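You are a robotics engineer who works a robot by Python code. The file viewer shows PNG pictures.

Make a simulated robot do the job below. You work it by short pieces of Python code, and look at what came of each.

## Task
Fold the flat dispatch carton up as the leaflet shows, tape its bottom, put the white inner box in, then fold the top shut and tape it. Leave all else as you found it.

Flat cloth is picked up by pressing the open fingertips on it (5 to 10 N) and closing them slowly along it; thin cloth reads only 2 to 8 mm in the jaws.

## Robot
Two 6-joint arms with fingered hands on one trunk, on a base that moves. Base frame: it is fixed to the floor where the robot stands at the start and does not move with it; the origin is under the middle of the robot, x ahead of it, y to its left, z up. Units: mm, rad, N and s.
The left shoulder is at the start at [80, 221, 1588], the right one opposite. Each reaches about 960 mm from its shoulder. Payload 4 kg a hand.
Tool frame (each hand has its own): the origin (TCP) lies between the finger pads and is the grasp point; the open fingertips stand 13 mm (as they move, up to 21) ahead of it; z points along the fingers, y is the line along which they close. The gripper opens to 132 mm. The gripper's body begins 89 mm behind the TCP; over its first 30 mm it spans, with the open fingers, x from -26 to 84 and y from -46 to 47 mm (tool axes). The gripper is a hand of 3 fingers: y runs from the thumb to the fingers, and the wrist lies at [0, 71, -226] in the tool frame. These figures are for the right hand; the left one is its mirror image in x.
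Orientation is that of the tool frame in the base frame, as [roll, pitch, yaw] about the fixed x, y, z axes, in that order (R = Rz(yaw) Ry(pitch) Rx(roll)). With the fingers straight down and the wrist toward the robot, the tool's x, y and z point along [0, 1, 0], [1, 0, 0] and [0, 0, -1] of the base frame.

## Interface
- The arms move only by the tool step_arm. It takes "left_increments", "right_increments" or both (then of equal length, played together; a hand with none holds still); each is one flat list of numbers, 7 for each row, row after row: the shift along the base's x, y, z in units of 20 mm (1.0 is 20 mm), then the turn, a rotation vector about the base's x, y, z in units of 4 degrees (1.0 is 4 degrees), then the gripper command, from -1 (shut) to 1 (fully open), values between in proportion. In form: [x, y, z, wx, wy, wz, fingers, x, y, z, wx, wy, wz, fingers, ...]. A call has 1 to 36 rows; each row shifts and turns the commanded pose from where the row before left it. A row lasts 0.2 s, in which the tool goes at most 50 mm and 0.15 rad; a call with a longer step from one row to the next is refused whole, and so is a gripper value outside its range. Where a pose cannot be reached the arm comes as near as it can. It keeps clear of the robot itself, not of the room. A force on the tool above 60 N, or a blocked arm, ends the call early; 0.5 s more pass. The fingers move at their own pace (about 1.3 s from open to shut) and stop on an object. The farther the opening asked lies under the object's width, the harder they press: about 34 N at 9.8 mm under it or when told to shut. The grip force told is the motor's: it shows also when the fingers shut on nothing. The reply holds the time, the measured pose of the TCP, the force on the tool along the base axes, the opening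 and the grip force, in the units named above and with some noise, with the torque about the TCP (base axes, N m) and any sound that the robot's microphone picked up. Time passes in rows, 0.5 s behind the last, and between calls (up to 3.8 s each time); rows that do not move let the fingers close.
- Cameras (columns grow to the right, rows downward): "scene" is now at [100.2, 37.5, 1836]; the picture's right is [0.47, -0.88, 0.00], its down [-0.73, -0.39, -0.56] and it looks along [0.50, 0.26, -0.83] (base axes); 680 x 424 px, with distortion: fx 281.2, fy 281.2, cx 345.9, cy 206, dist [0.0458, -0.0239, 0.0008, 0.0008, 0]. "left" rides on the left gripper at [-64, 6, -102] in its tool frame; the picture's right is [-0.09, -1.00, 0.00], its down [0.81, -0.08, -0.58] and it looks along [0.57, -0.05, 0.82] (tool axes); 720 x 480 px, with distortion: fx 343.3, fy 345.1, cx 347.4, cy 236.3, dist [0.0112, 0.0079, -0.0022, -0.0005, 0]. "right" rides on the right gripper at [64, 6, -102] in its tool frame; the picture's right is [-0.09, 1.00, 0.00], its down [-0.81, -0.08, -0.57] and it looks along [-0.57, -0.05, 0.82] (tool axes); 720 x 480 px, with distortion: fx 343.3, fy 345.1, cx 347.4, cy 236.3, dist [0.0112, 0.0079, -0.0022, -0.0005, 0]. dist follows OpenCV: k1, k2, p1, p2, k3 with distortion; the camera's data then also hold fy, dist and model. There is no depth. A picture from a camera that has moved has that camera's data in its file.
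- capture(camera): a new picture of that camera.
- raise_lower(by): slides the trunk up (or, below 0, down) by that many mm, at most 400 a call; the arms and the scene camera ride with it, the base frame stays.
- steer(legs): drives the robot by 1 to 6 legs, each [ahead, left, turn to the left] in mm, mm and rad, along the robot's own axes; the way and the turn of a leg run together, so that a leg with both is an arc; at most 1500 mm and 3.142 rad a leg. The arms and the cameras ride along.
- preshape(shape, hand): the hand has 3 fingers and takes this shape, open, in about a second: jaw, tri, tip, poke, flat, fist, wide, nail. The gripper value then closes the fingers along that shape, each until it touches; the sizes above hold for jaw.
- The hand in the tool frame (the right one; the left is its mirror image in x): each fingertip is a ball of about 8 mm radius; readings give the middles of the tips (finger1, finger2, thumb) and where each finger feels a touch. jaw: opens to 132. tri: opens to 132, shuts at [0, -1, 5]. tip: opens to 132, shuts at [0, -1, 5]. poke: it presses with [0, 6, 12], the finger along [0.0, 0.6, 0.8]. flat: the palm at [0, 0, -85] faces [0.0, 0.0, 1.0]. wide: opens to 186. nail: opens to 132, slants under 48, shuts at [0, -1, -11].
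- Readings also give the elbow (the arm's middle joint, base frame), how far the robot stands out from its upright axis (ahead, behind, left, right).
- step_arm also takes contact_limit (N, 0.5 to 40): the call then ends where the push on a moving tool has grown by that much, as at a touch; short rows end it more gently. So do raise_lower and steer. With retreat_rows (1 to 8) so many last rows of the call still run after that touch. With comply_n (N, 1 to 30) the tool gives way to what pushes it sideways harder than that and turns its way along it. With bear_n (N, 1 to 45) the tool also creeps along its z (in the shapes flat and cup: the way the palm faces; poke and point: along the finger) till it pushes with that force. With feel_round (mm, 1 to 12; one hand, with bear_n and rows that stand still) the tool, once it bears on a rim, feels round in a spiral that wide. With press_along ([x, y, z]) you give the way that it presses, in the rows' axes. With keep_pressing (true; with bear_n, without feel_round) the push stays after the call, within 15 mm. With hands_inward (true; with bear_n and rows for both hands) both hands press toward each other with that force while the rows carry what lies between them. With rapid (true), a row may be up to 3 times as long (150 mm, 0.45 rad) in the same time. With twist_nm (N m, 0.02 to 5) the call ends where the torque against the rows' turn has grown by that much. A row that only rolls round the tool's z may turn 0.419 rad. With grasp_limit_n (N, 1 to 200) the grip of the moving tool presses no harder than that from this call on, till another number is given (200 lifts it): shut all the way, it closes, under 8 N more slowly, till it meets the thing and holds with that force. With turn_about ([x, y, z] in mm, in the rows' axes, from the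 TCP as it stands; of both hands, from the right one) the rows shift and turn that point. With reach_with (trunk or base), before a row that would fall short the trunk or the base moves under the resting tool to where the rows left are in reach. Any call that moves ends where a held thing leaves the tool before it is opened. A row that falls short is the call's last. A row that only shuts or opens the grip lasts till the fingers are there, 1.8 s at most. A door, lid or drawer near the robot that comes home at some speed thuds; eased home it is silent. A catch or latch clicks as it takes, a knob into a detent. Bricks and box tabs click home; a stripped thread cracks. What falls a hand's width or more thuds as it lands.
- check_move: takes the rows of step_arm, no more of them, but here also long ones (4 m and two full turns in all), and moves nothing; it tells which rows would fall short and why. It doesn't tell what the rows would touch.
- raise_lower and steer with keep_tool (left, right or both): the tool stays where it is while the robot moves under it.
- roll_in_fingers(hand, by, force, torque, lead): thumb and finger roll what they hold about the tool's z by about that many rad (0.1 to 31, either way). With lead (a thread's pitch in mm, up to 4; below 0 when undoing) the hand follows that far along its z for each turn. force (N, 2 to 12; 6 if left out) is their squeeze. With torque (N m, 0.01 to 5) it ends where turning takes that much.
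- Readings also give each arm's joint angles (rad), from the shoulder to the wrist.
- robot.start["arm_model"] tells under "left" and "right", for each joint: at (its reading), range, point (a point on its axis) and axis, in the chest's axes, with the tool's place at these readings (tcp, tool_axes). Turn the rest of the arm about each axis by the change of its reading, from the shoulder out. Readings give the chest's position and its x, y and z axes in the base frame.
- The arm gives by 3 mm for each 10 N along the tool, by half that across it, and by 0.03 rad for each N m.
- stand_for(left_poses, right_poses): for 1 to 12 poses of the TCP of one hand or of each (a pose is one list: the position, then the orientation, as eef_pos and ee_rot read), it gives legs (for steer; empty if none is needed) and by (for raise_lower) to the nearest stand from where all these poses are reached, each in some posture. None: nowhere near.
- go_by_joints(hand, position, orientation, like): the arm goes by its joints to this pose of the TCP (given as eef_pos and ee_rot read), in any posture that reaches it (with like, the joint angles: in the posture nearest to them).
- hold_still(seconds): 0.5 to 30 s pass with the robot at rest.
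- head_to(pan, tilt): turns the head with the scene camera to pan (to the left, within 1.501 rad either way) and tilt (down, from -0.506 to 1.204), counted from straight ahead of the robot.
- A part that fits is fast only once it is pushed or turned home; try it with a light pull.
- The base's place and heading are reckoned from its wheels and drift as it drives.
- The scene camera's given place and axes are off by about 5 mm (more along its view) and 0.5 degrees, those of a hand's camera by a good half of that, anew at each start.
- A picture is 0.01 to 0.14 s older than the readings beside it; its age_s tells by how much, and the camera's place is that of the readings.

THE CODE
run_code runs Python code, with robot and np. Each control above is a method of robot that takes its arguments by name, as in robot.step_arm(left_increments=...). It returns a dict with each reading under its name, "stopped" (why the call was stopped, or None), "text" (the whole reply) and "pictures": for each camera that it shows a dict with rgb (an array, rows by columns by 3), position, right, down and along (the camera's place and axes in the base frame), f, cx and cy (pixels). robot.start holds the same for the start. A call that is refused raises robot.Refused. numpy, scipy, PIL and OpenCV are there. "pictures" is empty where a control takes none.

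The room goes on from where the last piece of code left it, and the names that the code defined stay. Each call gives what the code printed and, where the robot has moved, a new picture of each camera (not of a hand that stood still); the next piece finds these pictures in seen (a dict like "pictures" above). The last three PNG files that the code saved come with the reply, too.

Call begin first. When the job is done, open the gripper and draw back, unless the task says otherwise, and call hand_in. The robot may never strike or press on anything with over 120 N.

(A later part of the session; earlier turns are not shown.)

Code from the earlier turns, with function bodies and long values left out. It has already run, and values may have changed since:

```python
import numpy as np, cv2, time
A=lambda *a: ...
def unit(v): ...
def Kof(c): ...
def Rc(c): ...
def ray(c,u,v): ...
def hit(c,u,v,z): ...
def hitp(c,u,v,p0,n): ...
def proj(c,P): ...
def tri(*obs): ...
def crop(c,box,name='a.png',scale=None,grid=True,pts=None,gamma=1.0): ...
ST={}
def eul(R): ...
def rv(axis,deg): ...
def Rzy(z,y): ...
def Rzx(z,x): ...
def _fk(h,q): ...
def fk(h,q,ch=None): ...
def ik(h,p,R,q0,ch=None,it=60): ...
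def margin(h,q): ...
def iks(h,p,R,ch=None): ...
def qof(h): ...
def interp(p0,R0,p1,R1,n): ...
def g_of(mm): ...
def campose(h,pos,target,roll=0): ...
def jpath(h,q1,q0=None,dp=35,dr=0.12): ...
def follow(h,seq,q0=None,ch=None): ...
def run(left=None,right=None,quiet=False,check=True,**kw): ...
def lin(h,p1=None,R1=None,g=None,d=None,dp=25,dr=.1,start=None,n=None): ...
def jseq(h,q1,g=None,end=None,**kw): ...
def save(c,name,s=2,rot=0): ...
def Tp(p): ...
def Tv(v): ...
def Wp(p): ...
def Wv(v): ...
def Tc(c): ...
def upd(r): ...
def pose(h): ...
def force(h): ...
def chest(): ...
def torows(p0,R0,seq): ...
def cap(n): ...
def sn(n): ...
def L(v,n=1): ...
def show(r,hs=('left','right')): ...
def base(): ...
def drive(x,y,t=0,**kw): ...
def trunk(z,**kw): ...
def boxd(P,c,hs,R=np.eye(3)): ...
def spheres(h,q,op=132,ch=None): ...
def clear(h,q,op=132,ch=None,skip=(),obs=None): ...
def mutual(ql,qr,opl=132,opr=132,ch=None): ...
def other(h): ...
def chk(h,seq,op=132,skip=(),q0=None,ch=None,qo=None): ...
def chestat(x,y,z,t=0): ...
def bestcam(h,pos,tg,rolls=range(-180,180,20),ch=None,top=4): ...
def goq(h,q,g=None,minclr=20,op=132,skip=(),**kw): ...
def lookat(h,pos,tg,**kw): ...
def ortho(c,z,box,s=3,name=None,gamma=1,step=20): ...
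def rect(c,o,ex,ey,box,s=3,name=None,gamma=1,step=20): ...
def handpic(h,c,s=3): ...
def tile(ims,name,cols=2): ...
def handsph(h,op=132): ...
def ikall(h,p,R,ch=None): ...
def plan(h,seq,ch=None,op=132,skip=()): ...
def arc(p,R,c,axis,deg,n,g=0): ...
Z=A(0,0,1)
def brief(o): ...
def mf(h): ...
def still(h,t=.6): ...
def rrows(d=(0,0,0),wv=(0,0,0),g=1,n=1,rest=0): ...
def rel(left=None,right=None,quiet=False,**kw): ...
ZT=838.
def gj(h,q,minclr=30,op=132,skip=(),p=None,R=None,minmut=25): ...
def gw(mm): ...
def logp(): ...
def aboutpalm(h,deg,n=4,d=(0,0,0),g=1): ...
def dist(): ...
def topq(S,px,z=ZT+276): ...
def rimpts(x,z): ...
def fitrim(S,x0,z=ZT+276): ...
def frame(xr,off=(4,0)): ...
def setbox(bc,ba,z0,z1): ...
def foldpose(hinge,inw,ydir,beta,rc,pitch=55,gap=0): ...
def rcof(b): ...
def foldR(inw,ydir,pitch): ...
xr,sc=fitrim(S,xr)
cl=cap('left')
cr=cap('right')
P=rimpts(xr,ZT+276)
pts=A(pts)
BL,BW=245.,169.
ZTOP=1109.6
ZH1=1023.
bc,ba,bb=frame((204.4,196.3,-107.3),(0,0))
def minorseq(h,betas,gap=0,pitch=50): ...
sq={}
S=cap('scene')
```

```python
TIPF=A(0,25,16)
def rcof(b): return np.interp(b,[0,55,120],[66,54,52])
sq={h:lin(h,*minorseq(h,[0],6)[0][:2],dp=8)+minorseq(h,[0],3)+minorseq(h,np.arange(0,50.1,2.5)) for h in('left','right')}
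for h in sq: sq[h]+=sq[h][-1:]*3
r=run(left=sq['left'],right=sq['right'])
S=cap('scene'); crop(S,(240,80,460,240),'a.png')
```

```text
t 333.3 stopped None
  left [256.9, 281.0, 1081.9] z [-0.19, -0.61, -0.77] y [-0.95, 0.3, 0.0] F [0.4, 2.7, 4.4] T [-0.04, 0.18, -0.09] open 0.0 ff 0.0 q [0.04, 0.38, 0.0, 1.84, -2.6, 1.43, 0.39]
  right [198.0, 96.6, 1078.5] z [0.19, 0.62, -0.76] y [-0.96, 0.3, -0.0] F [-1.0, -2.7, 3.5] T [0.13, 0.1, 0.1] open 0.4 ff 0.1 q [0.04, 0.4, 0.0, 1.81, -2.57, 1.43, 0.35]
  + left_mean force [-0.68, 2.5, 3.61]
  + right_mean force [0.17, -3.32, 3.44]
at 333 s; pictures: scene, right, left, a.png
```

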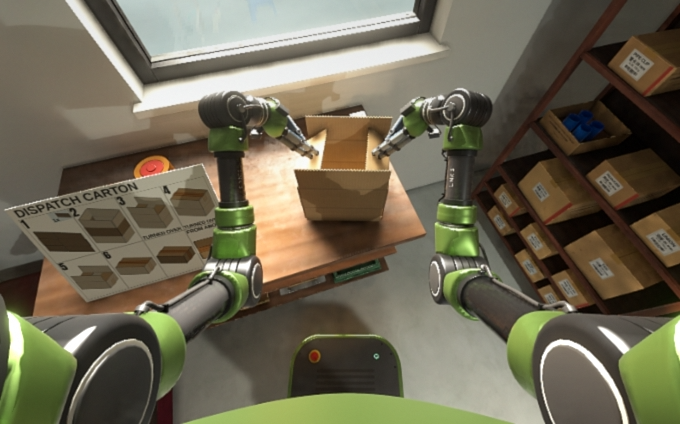

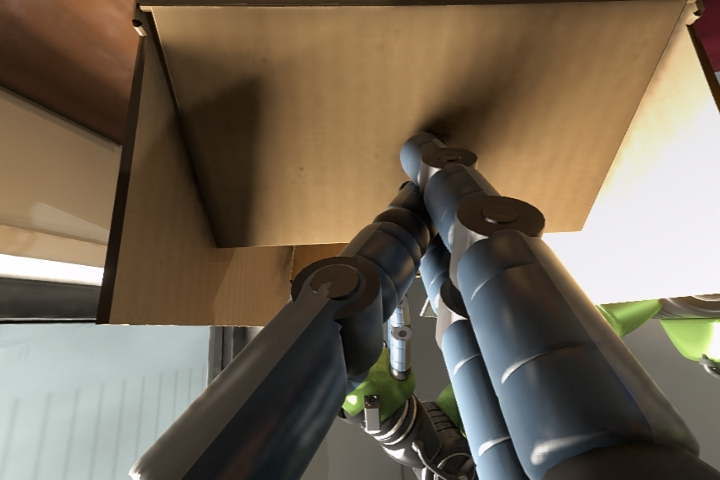

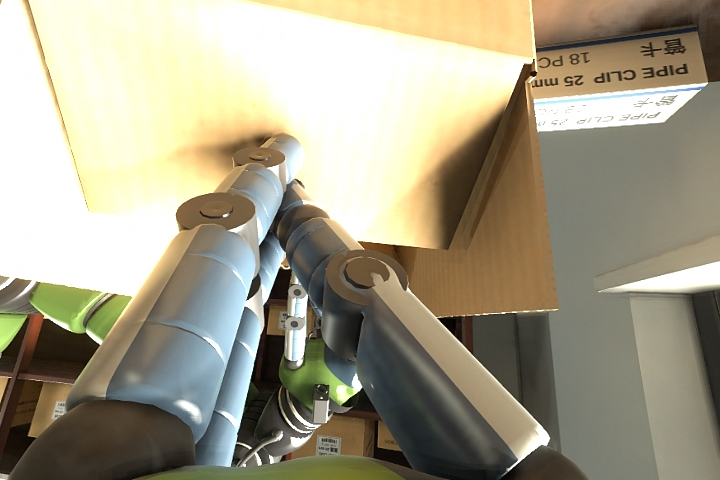

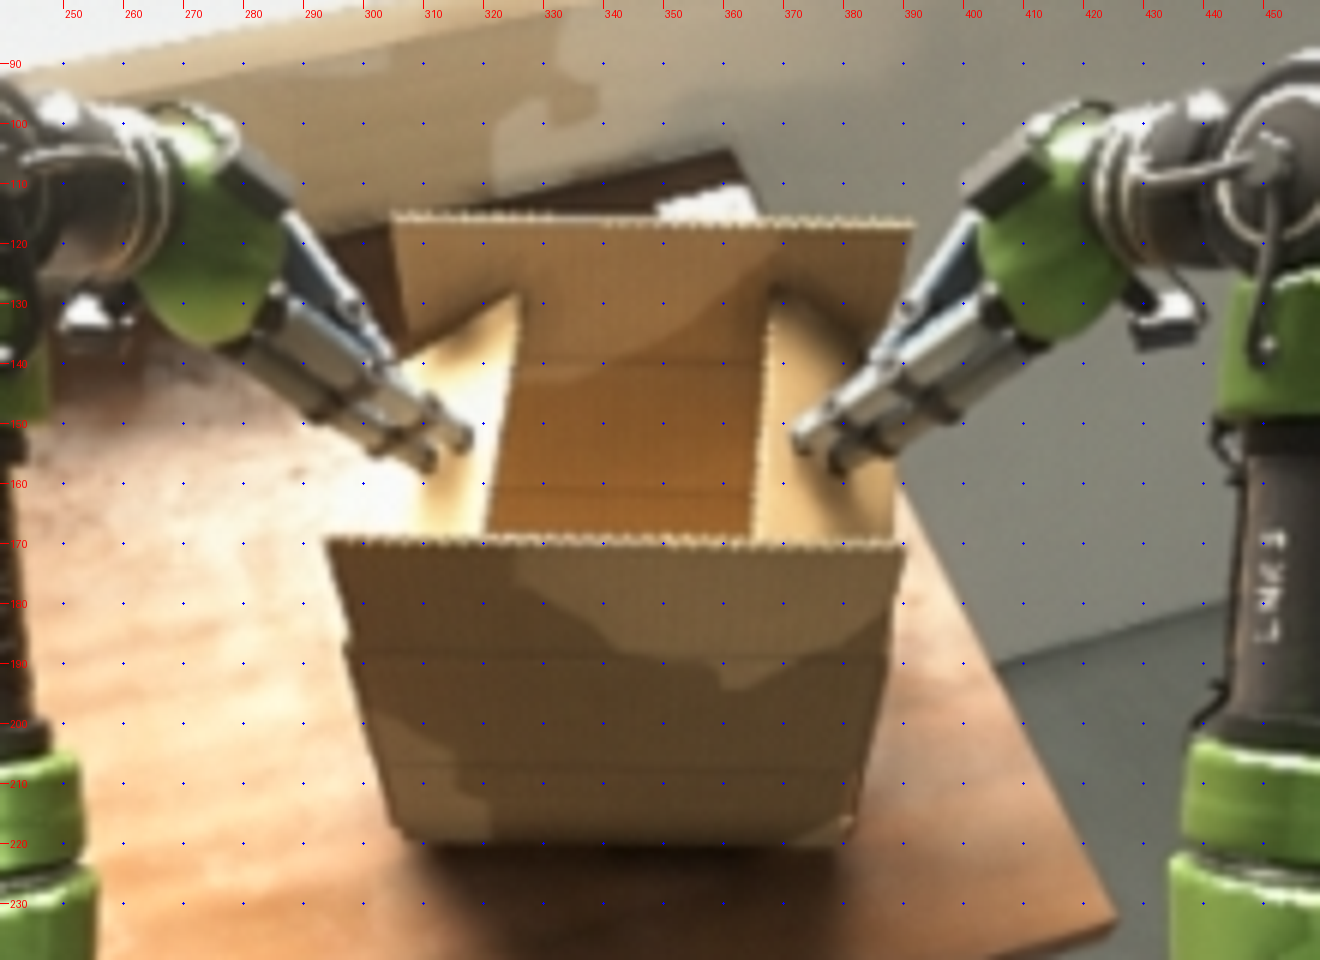

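```python
def quad(S,px,z=ZTOP):
    P=A([hit(S,*p,z) for p in px]); a,b,c,d=P
    la=(d-a+c-b); lb=(b-a+c-d)
    print(P.round()[:,:2].tolist(),'centre',L(P.mean(0)),'long yaw',round(np.degrees(np.arctan2(la[1],la[0])),1),'short yaw',round(np.degrees(np.arctan2(lb[1],lb[0])),1),'angle',round(np.degrees(np.arccos(unit(la)@unit(lb))),1),'w',L([np.linalg.norm(b-a),np.linalg.norm(c-d)])); return P
P=quad(S,[(294,169),(304.5,115.5),(391.5,117),(390,170.5)])
P=quad(S,[(296.5,169),(300.5,118),(388,116.5),(393.5,167.5)])
cl=cap('left'); cr=cap('right'); save(cl,'a.png'); save(cr,'b.png')
print(still('left',1),mf('right'))
```

```text
[[160.0, 341.0], [327.0, 273.0], [247.0, 52.0], [83.0, 124.0]] centre [204.3, 197.6, 1109.6] long yaw -109.6 short yaw -23.1 angle 86.5 w [180.3, 179.3]
[[158.0, 336.0], [321.0, 286.0], [252.0, 60.0], [89.0, 113.0]] centre [205.0, 198.6, 1109.6] long yaw -107.1 short yaw -17.5 angle 89.6 w [170.4, 171.5]
[0.238 2.612 3.61 ] [-0.881 -2.649  3.99 ]
at 334 s; pictures: scene, a.png, b.png
```

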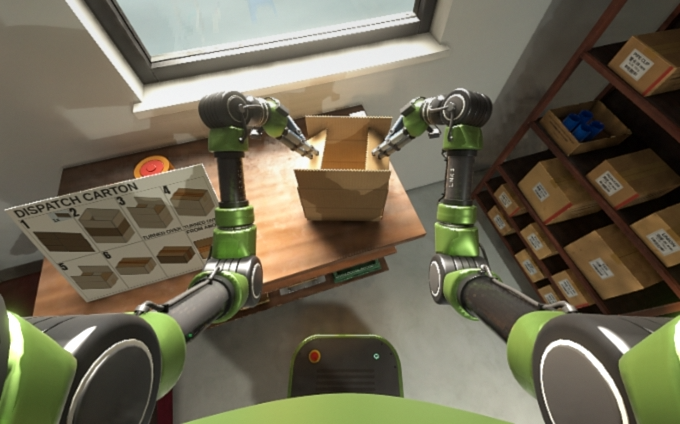

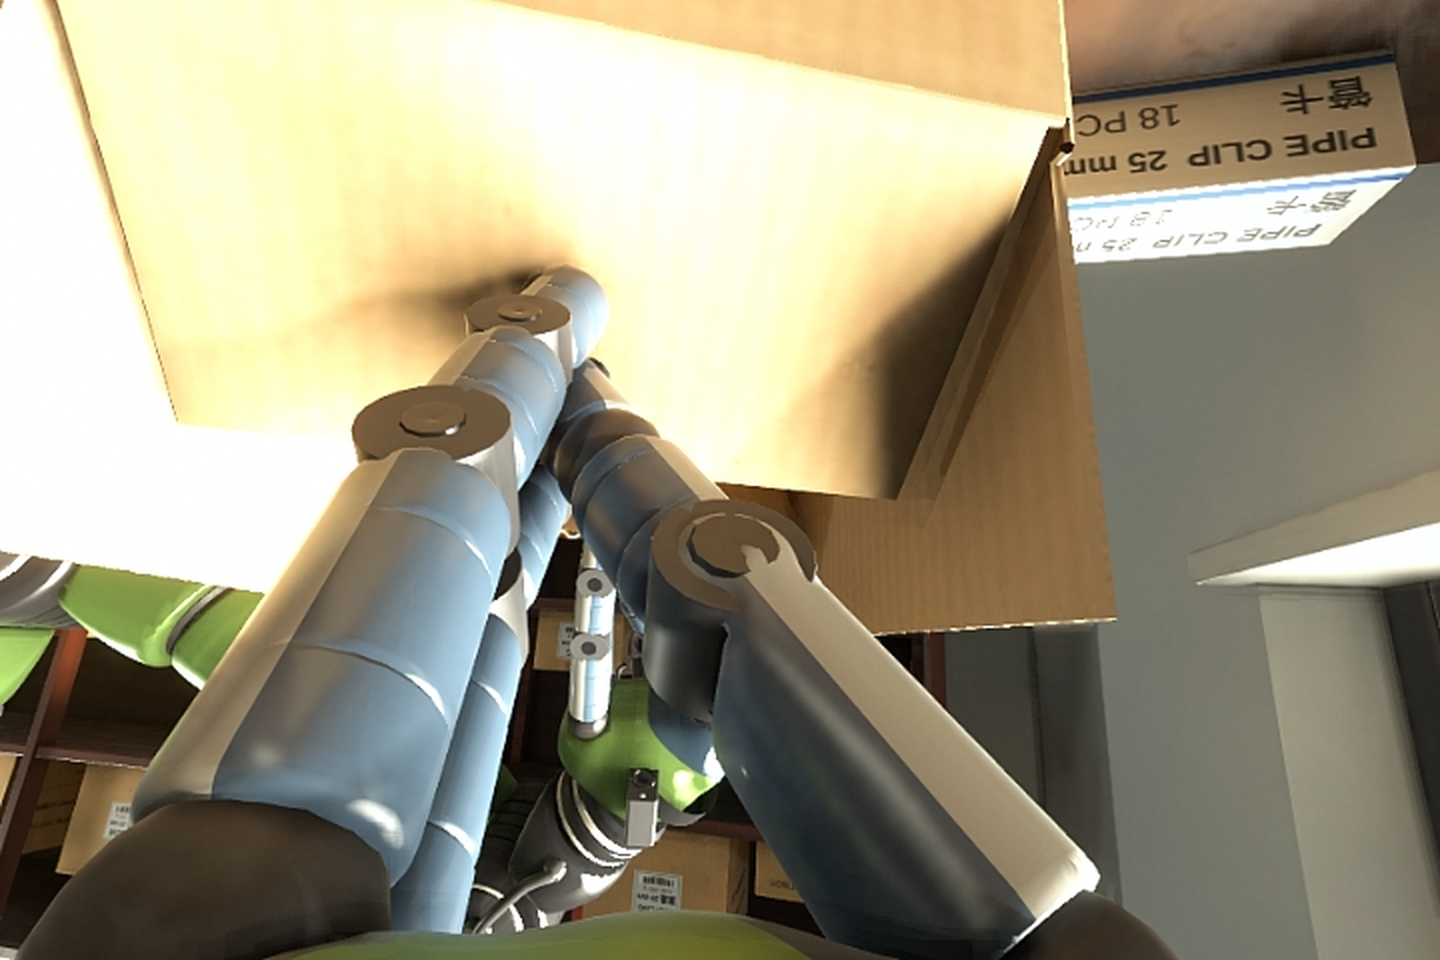

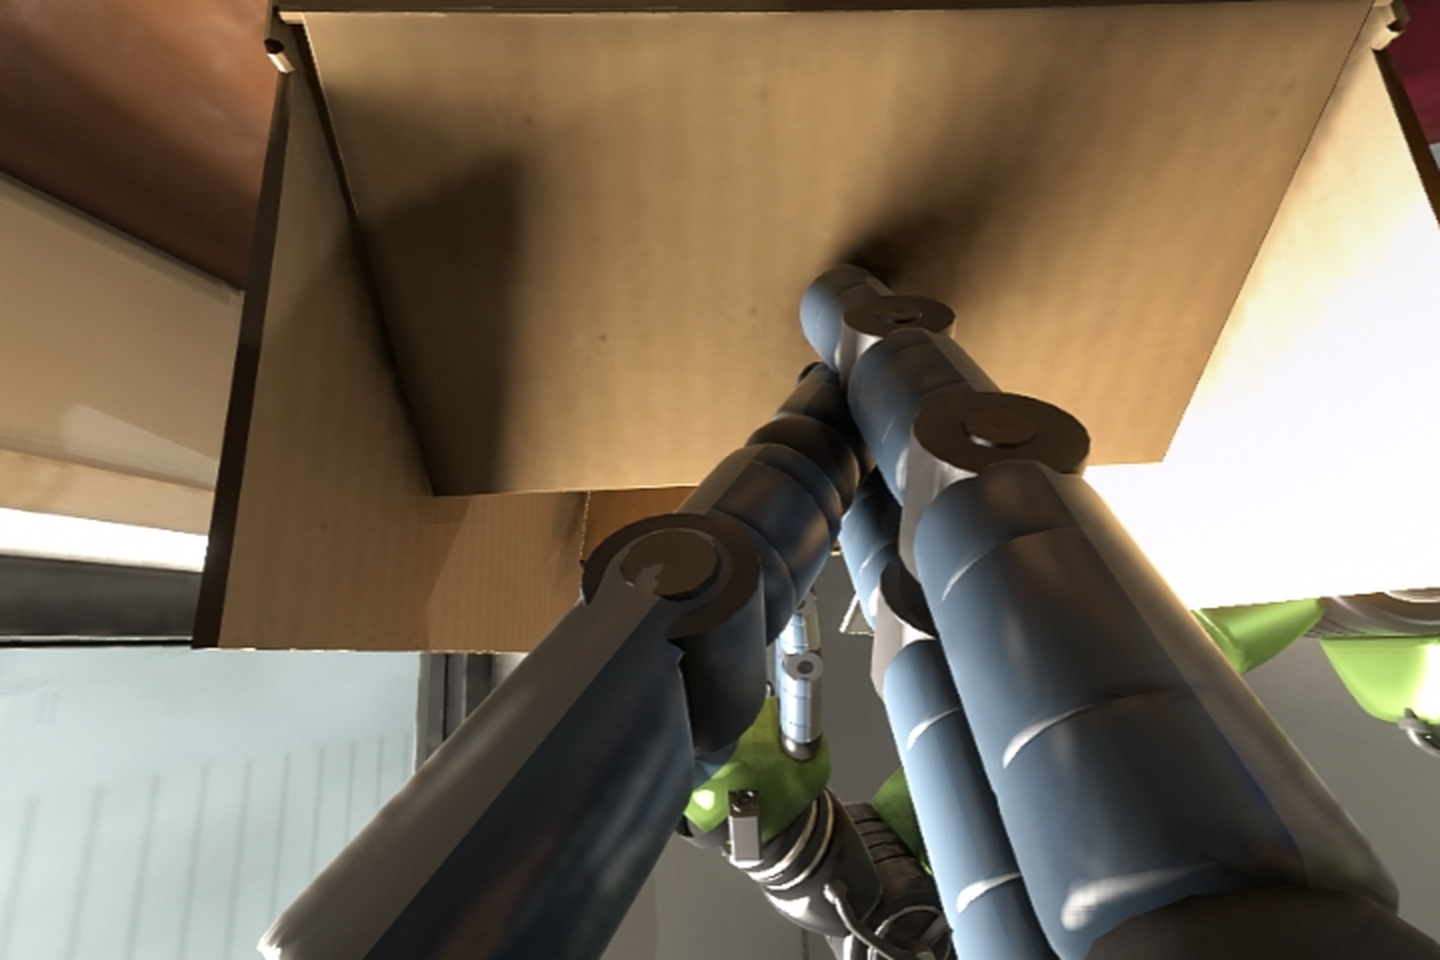

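```python
def runabs(left=None,right=None,prev=None,**kw):
    """continue from the known commanded poses prev[h]"""
    a={h:torows(prev[h][0],prev[h][1],s) for h,s in(('left',left),('right',right)) if s}
    return rel(**a,quiet=True,**kw)
prev={h:minorseq(h,[50])[0] for h in('left','right')}
for b in range(60,101,10):
    sq={h:minorseq(h,[b-7.5,b-5,b-2.5,b,b,b,b]) for h in prev}
    r=runabs(**sq,prev=prev); prev={h:sq[h][-1] for h in sq}
    print(b,[L([mf(h)@ba,mf(h)@bb,mf(h)[2]]) for h in prev],r['stopped'])
    if max(np.linalg.norm(mf(h)) for h in prev)>8: break
S=cap('scene'); crop(S,(240,80,460,240),'a.png')
```

```text
60 [[-4.7, -0.4, 6.4], [5.2, -0.8, 6.3]] None
at 337 s; pictures: scene, right, left, a.png
```

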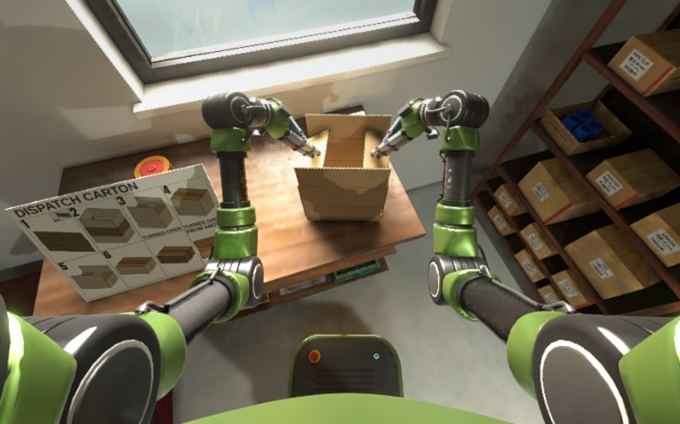

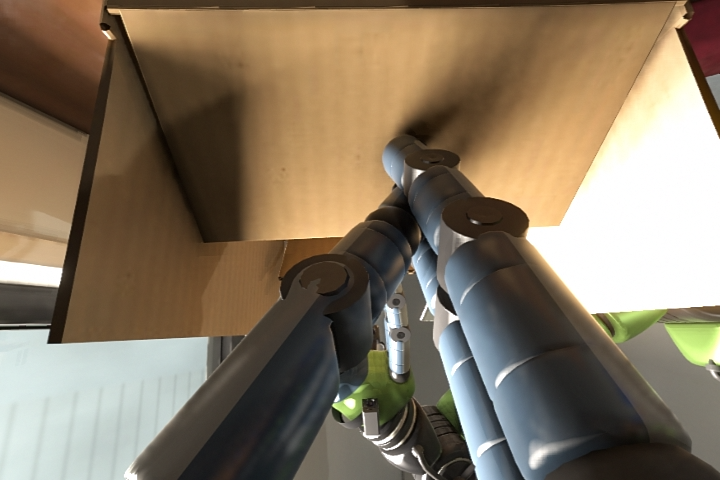

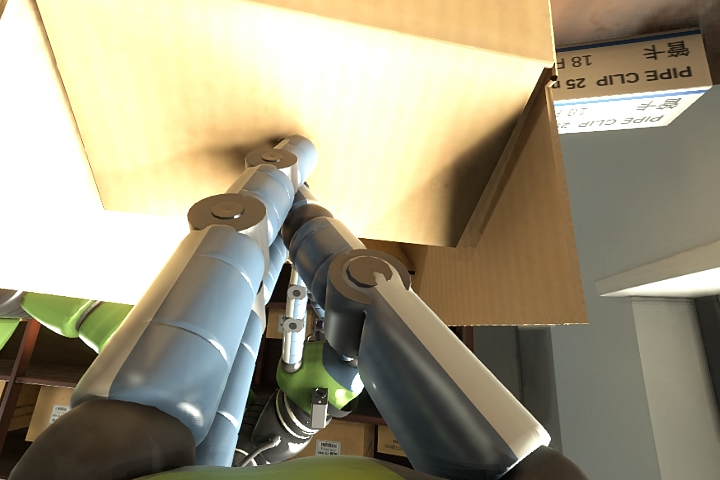

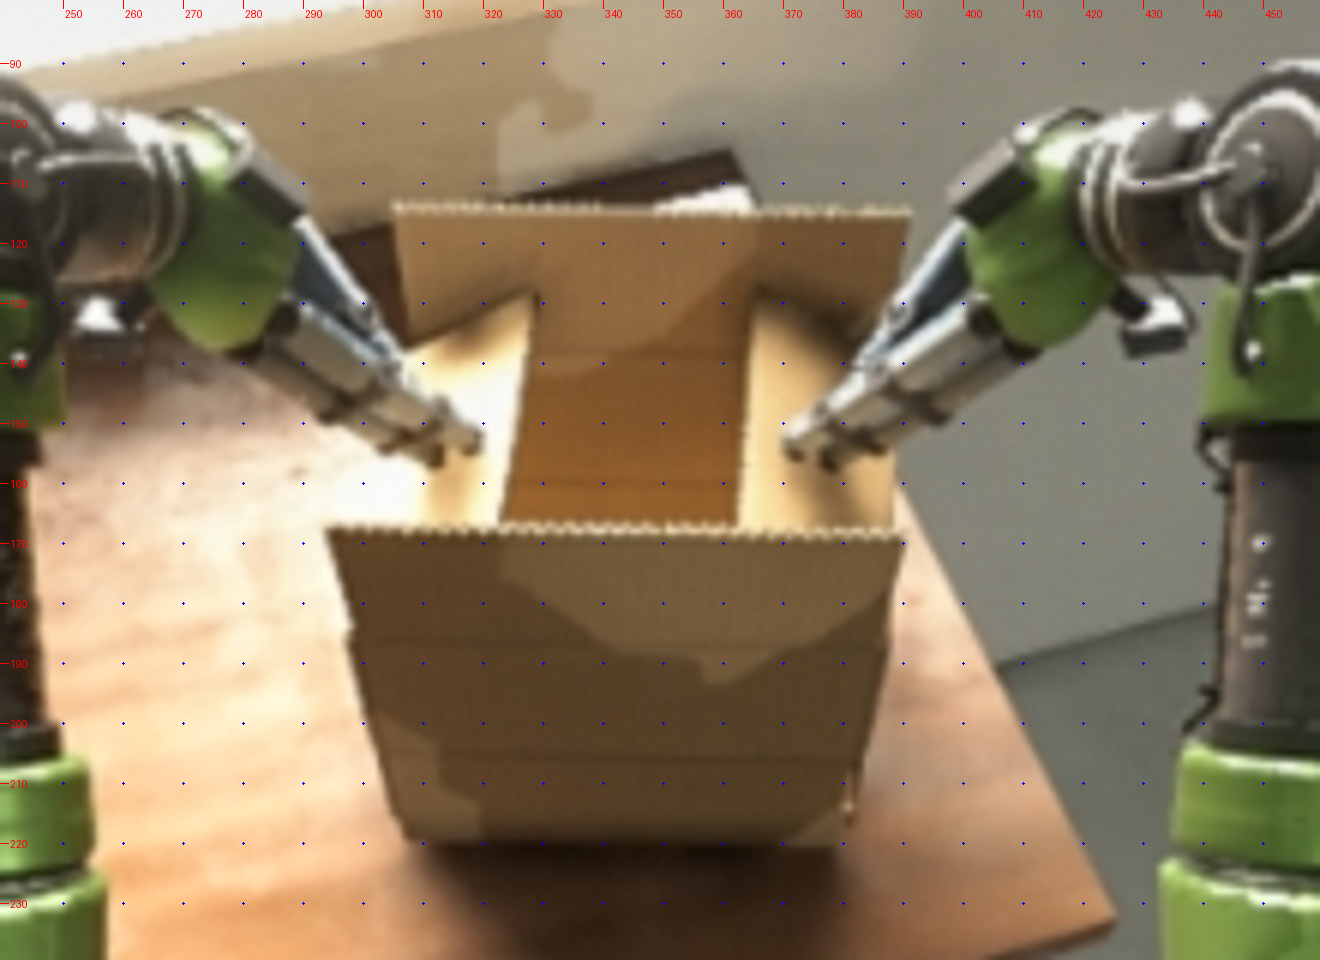

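```python
def flapang(S,px,hinge,inw,r=83.5):
    best=None
    for b in np.arange(-20,140,.5):
        c=hinge+(inw*np.sin(np.radians(b))+Z*np.cos(np.radians(b)))*r; s=np.cross(Z,inw)
        uv=proj(S,c+np.outer(np.linspace(-120,120,241),s)); d=np.linalg.norm(uv-A(px),axis=1).min()
        if best is None or d<best[0]: best=(round(d,1),b)
    return best
print(flapang(S,(325.5,145),bc-ba*BL/2+Z*ZH1,ba),flapang(S,(363.5,145),bc+ba*BL/2+Z*ZH1,-ba))
print(ST['left_fingertips'],ST['right_fingertips'],Tv(ST['left_ft_torque']),Tv(ST['right_ft_torque']))
for b in (55,50,45,40,35,30,25,20):
    sq={h:minorseq(h,[b+2.5,b,b,b,b]) for h in prev}
    r=runabs(**sq,prev=prev); prev={h:sq[h][-1] for h in sq}
    print(b,[L([mf(h)@ba,mf(h)@bb,mf(h)[2]]) for h in prev],ST['left_fingertips'][0],ST['right_fingertips'][0])
S=cap('scene'); crop(S,(240,80,460,240),'a.png')
```

```text
(np.float64(0.0), np.float64(134.0)) (np.float64(0.0), np.float64(60.5))
[[-11.7, 21.0, 15.4], [12.8, 24.0, 15.9], [0.0, 21.7, 2.1]] [[13.0, 20.3, 16.4], [-11.8, 24.3, 15.9], [0.0, 22.2, 1.4]] [ 0.166  0.13  -0.13 ] [-0.078  0.221  0.13 ]
55 [[-1.9, 0.1, 2.8], [2.1, 0.4, 2.8]] [-11.8, 24.0, 16.0] [11.6, 24.0, 16.0]
50 [[-0.6, 0.3, 1.5], [1.3, -0.4, 2.0]] [-11.8, 24.0, 16.0] [11.6, 24.0, 16.0]
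45 [[-1.2, -0.1, 0.5], [0.5, -0.4, 0.7]] [-11.8, 24.0, 16.0] [11.6, 24.0, 16.0]
40 [[-0.2, 0.2, 0.5], [0.4, -0.4, 0.4]] [-11.8, 24.0, 16.0] [11.6, 24.0, 16.0]
35 [[-0.5, 0.0, 0.1], [-0.0, -0.1, 0.0]] [-11.8, 24.0, 16.0] [11.6, 24.0, 16.0]
30 [[-0.0, 0.3, 0.1], [-0.3, 0.2, -0.5]] [-11.8, 24.0, 16.0] [11.6, 24.0, 16.0]
25 [[0.2, -0.3, -0.1], [0.1, -0.0, 0.1]] [-11.8, 24.0, 16.0] [11.6, 24.0, 16.0]
20 [[0.2, -0.2, 0.2], [-0.2, -0.2, 0.1]] [-11.8, 24.0, 16.0] [11.6, 24.0, 16.0]
at 346 s; pictures: scene, right, left, a.png
```

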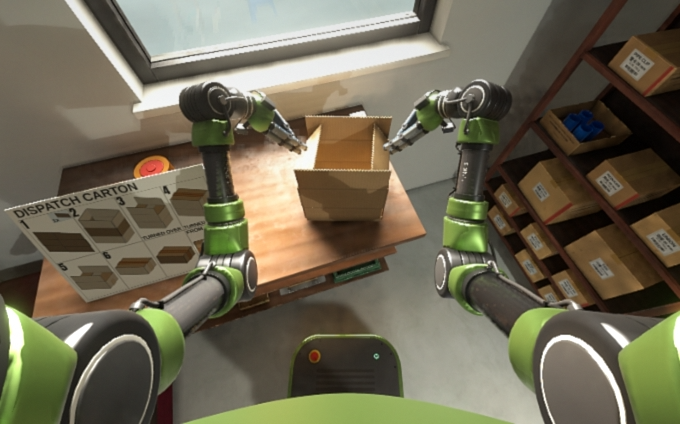

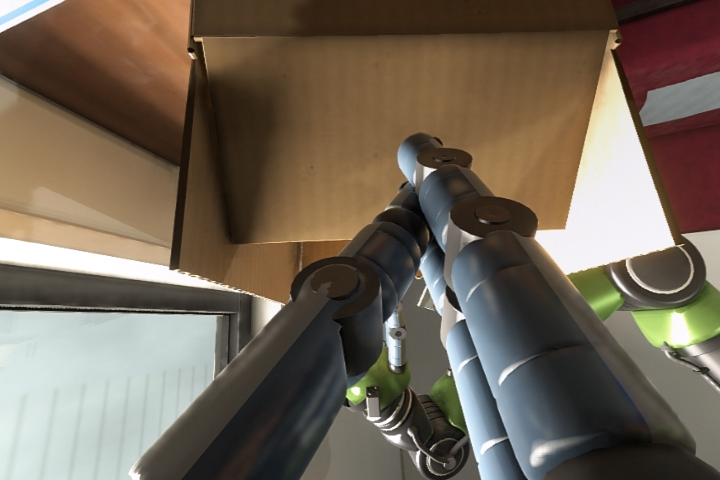

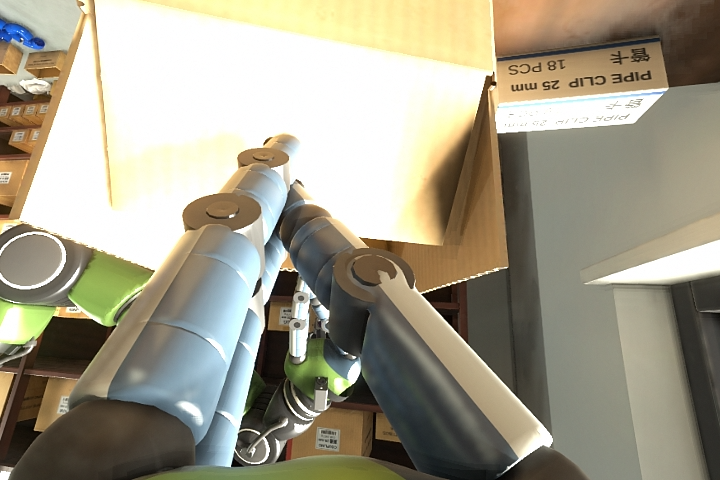

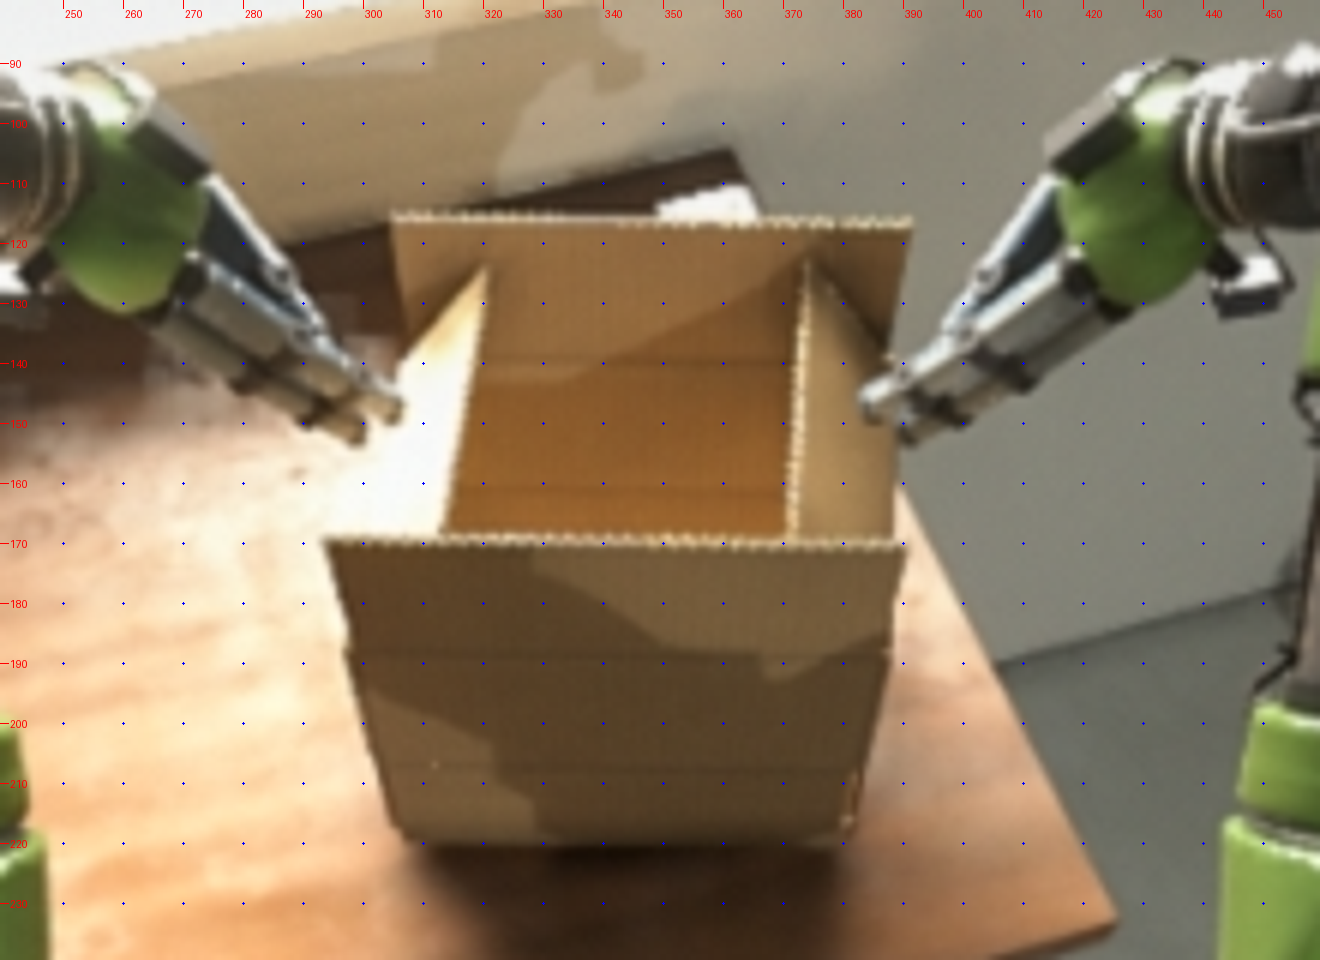

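```python
def foldpose2(hinge,inw,ydir,beta,r,pitch=50,gap=0):
    b=np.radians(beta); p=np.radians(pitch)
    n=-inw*np.cos(b)+Z*np.sin(b); f=inw*np.sin(b)+Z*np.cos(b)
    R=Rzy(inw*np.cos(p)-Z*np.sin(p),ydir); xl=R[:,0]*(-np.sign(R[2,0]))*11.8
    return hinge+f*r+n*(9.5+gap)-xl-R@TIPF,R
def rl(b): return np.interp(b,[30,120],[73,64])
def minorseq(h,betas,gap=0,pitch=50):
    sg=1 if h=='left' else -1
    return [(*foldpose2(bc-sg*ba*BL/2+Z*ZH1,sg*ba,-bb,b,rl(b),pitch,gap),1) for b in betas]
sq={h:lin(h,*minorseq(h,[20],8)[0][:2],dp=5,start=prev[h])+minorseq(h,[25,30],4)+minorseq(h,[32.5,35,37.5,40,40,40]) for h in prev}
print([chk(h,sq[h]+minorseq(h,range(40,121,5)),0,skip=('carton',)) for h in prev])
r=runabs(**sq,prev=prev); prev={h:sq[h][-1] for h in sq}
for b in range(50,91,10):
    sq={h:minorseq(h,[b-7.5,b-5,b-2.5,b,b,b,b]) for h in prev}
    r=runabs(**sq,prev=prev); prev={h:sq[h][-1] for h in sq}
    print(b,[L([mf(h)@ba,mf(h)@bb,mf(h)[2]]) for h in prev],r['stopped'])
    if max(np.linalg.norm(mf(h)) for h in prev)>7.5: break
S=cap('scene'); crop(S,(240,80,460,240),'a.png')
```

```text
[{'err': np.float64(0.1), 'mar': 0.21, 'clr': (115, 'leaflet', 23), 'mut': (148, 0, 4), 'q': [-0.02, 0.31, 0.0, 1.74, -2.62, 1.25, 0.35]}, {'err': np.float64(0.1), 'mar': 0.23, 'clr': (161, 'table', 0), 'mut': (141, 0, 4), 'q': [-0.03, 0.33, 0.0, 1.71, -2.61, 1.26, 0.33]}]
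50 [[-2.3, 0.8, 1.0], [2.8, -0.2, 2.1]] None
60 [[-3.4, 0.6, 2.8], [3.6, -0.3, 3.4]] None
70 [[-3.0, 0.4, 3.1], [3.0, 0.3, 3.6]] None
80 [[-2.5, 0.5, 3.8], [3.3, -0.5, 4.4]] None
90 [[-1.1, 0.8, 2.9], [1.2, 0.1, 3.7]] None
at 357 s; pictures: scene, right, left, a.png
```

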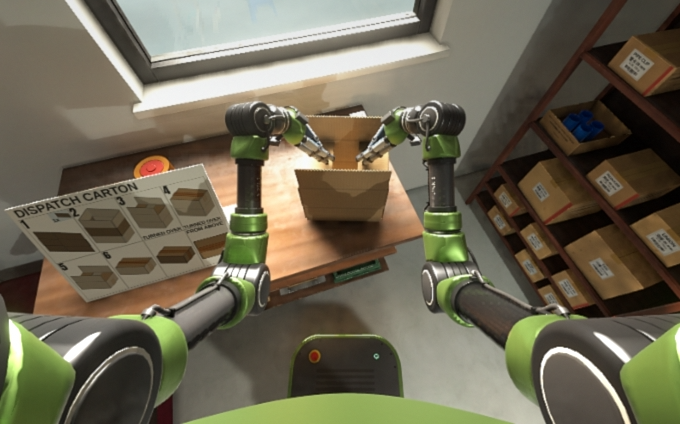

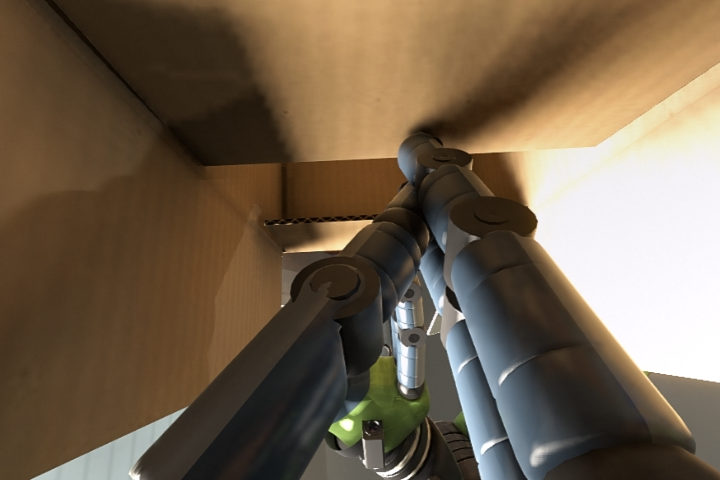

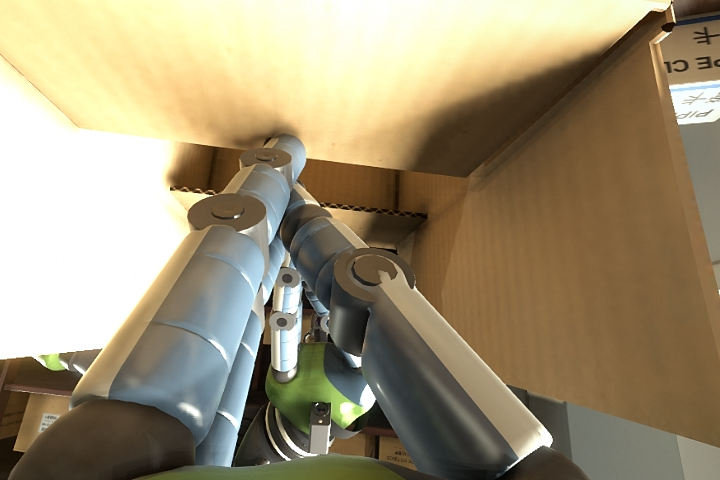

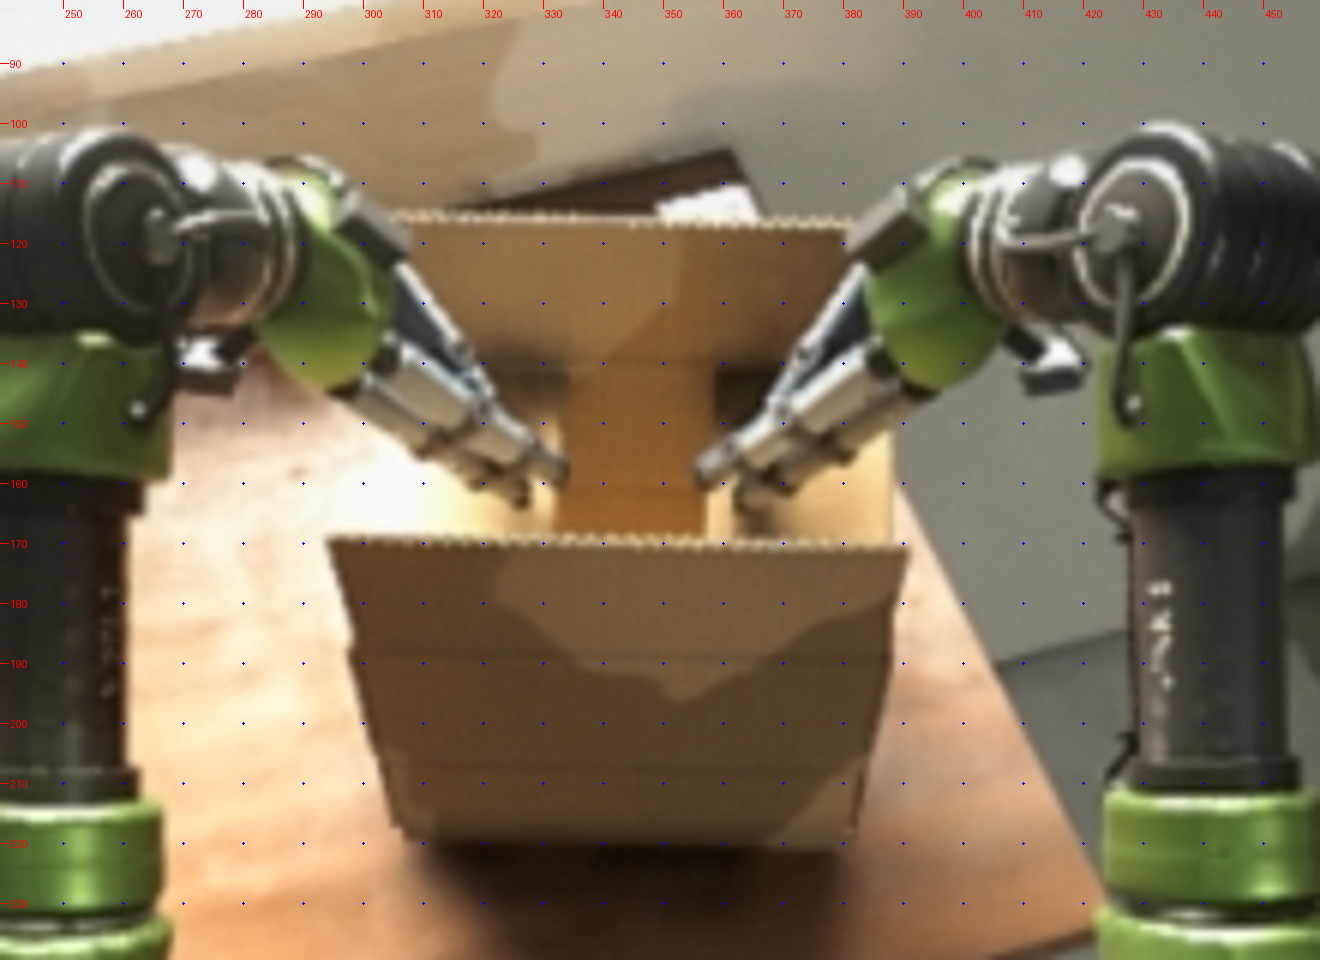

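```python
for b in (100,110,118):
    sq={h:minorseq(h,[b-7.5,b-5,b-2.5,b,b,b,b]) for h in prev}
    r=runabs(**sq,prev=prev); prev={h:sq[h][-1] for h in sq}
    print(b,[L([mf(h)@ba,mf(h)@bb,mf(h)[2]]) for h in prev],r['stopped'])
    if max(np.linalg.norm(mf(h)) for h in prev)>7.5: break
for b in (113,108,103,98,93,88,83,78):
    sq={h:minorseq(h,[b+2.5,b,b,b,b]) for h in prev}
    r=runabs(**sq,prev=prev); prev={h:sq[h][-1] for h in sq}
    print(b,[L([mf(h)@ba,mf(h)@bb,mf(h)[2]]) for h in prev])
S=cap('scene'); crop(S,(240,80,460,240),'a.png')
```

```text
100 [[-0.7, 0.7, 2.8], [0.5, -0.3, 2.6]] None
110 [[0.2, 0.7, 2.5], [-0.8, -0.9, 2.7]] None
118 [[2.1, 0.3, 2.0], [-2.3, -0.1, 2.4]] None
113 [[1.1, -0.0, 1.5], [-1.1, -0.0, 1.4]]
108 [[0.6, -0.2, 1.2], [-0.9, 0.2, 1.3]]
103 [[0.4, -0.6, 0.9], [-0.7, 0.0, 1.1]]
98 [[-0.0, 0.1, 0.4], [-0.6, 0.1, 0.9]]
93 [[-0.5, -0.2, 0.1], [-0.1, -0.2, 0.5]]
88 [[-0.0, -0.3, 0.4], [-0.5, -0.4, 0.7]]
83 [[0.3, 0.1, -0.1], [-0.0, 0.3, 0.2]]
78 [[0.2, 0.1, 0.1], [-0.0, 0.4, -0.1]]
at 370 s; pictures: scene, right, left, a.png
```

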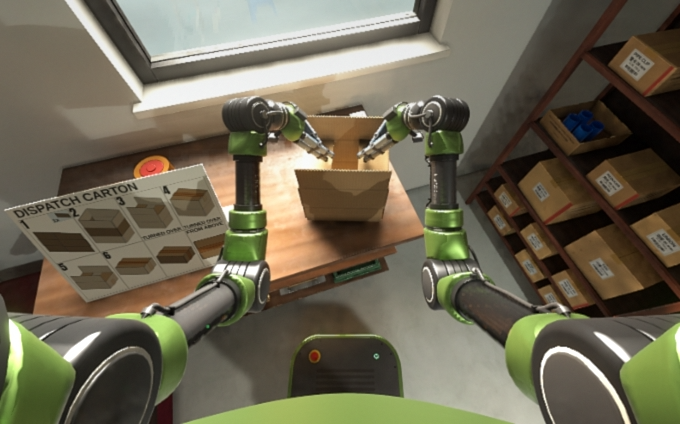

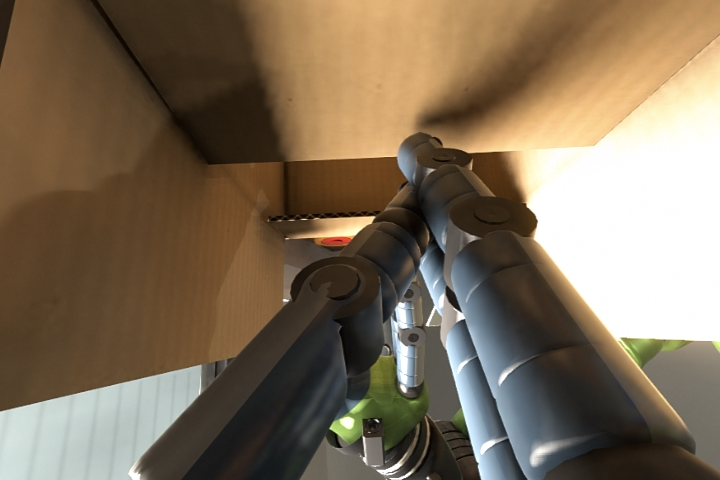

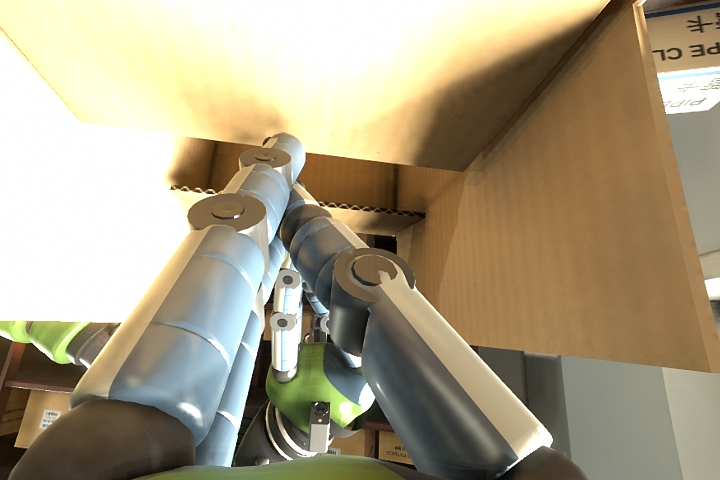

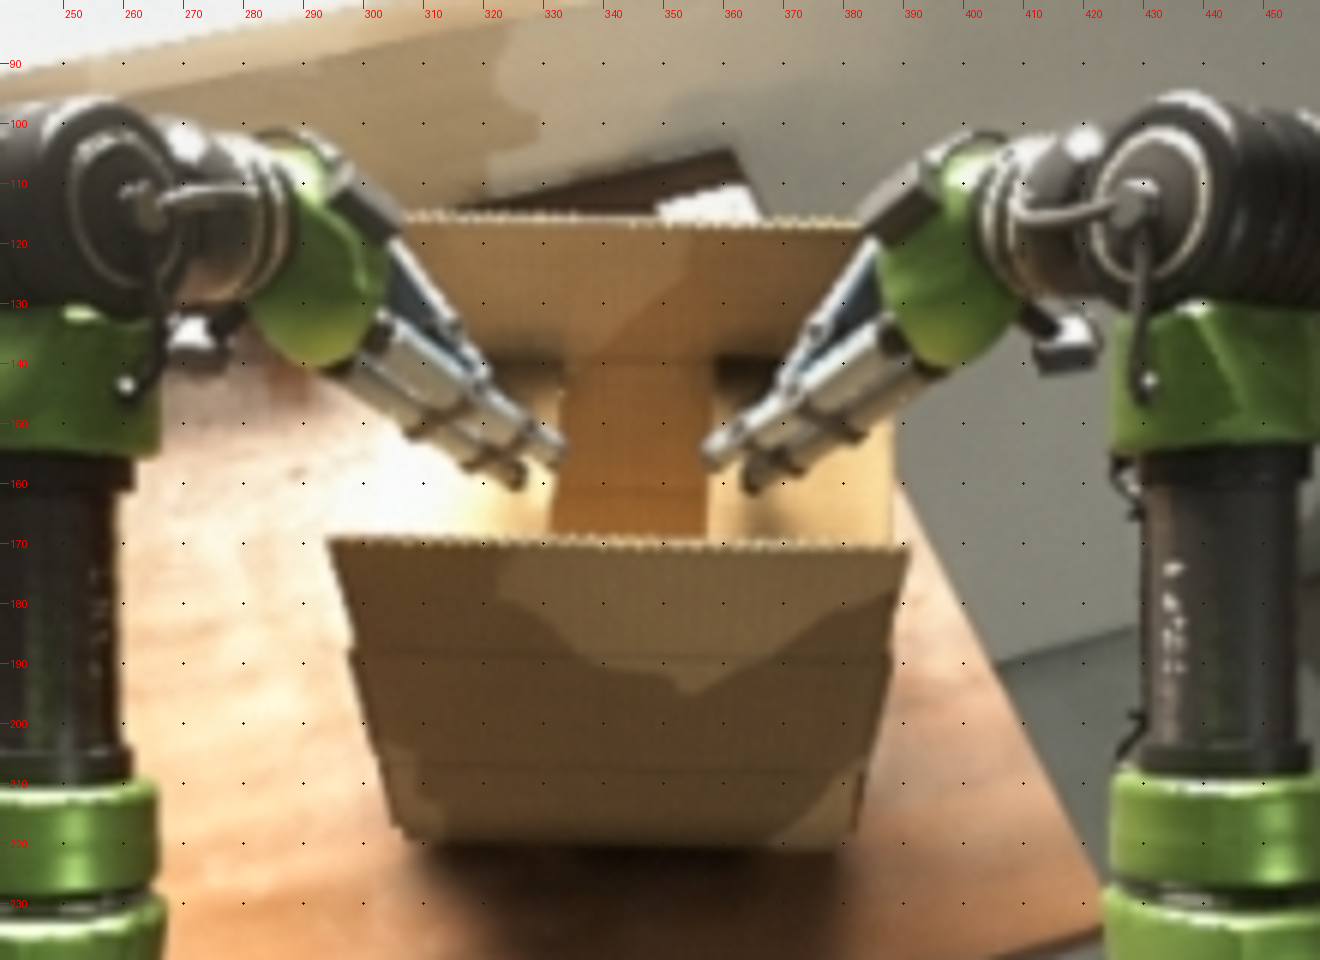

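```python
cl=sn('left'); cr=sn('right')
def rep(n,p):
    d=p[0]-bc; print(n,'a',round(d@ba,1),'b',round(d@bb,1),'z',round(p[0][2],1),p[1])
rep('R far',tri((cr,208,164),(cl,426,214))); rep('R near',tri((cr,596,146),(cl,171,188))); rep('L far',tri((cl,464,171),(cr,268,220)))
crop(cl,(60,100,500,260),'a.png'); crop(cr,(180,100,620,260),'b.png')
```

```text
R far a 39.6 b 83.0 z 1027.7 [0.5, 0.5]
R near a 32.1 b -80.4 z 1029.3 [3.5, 3.5]
L far a -32.0 b 78.6 z 1031.4 [0.3, 0.3]
at 370 s; pictures: a.png, b.png
```

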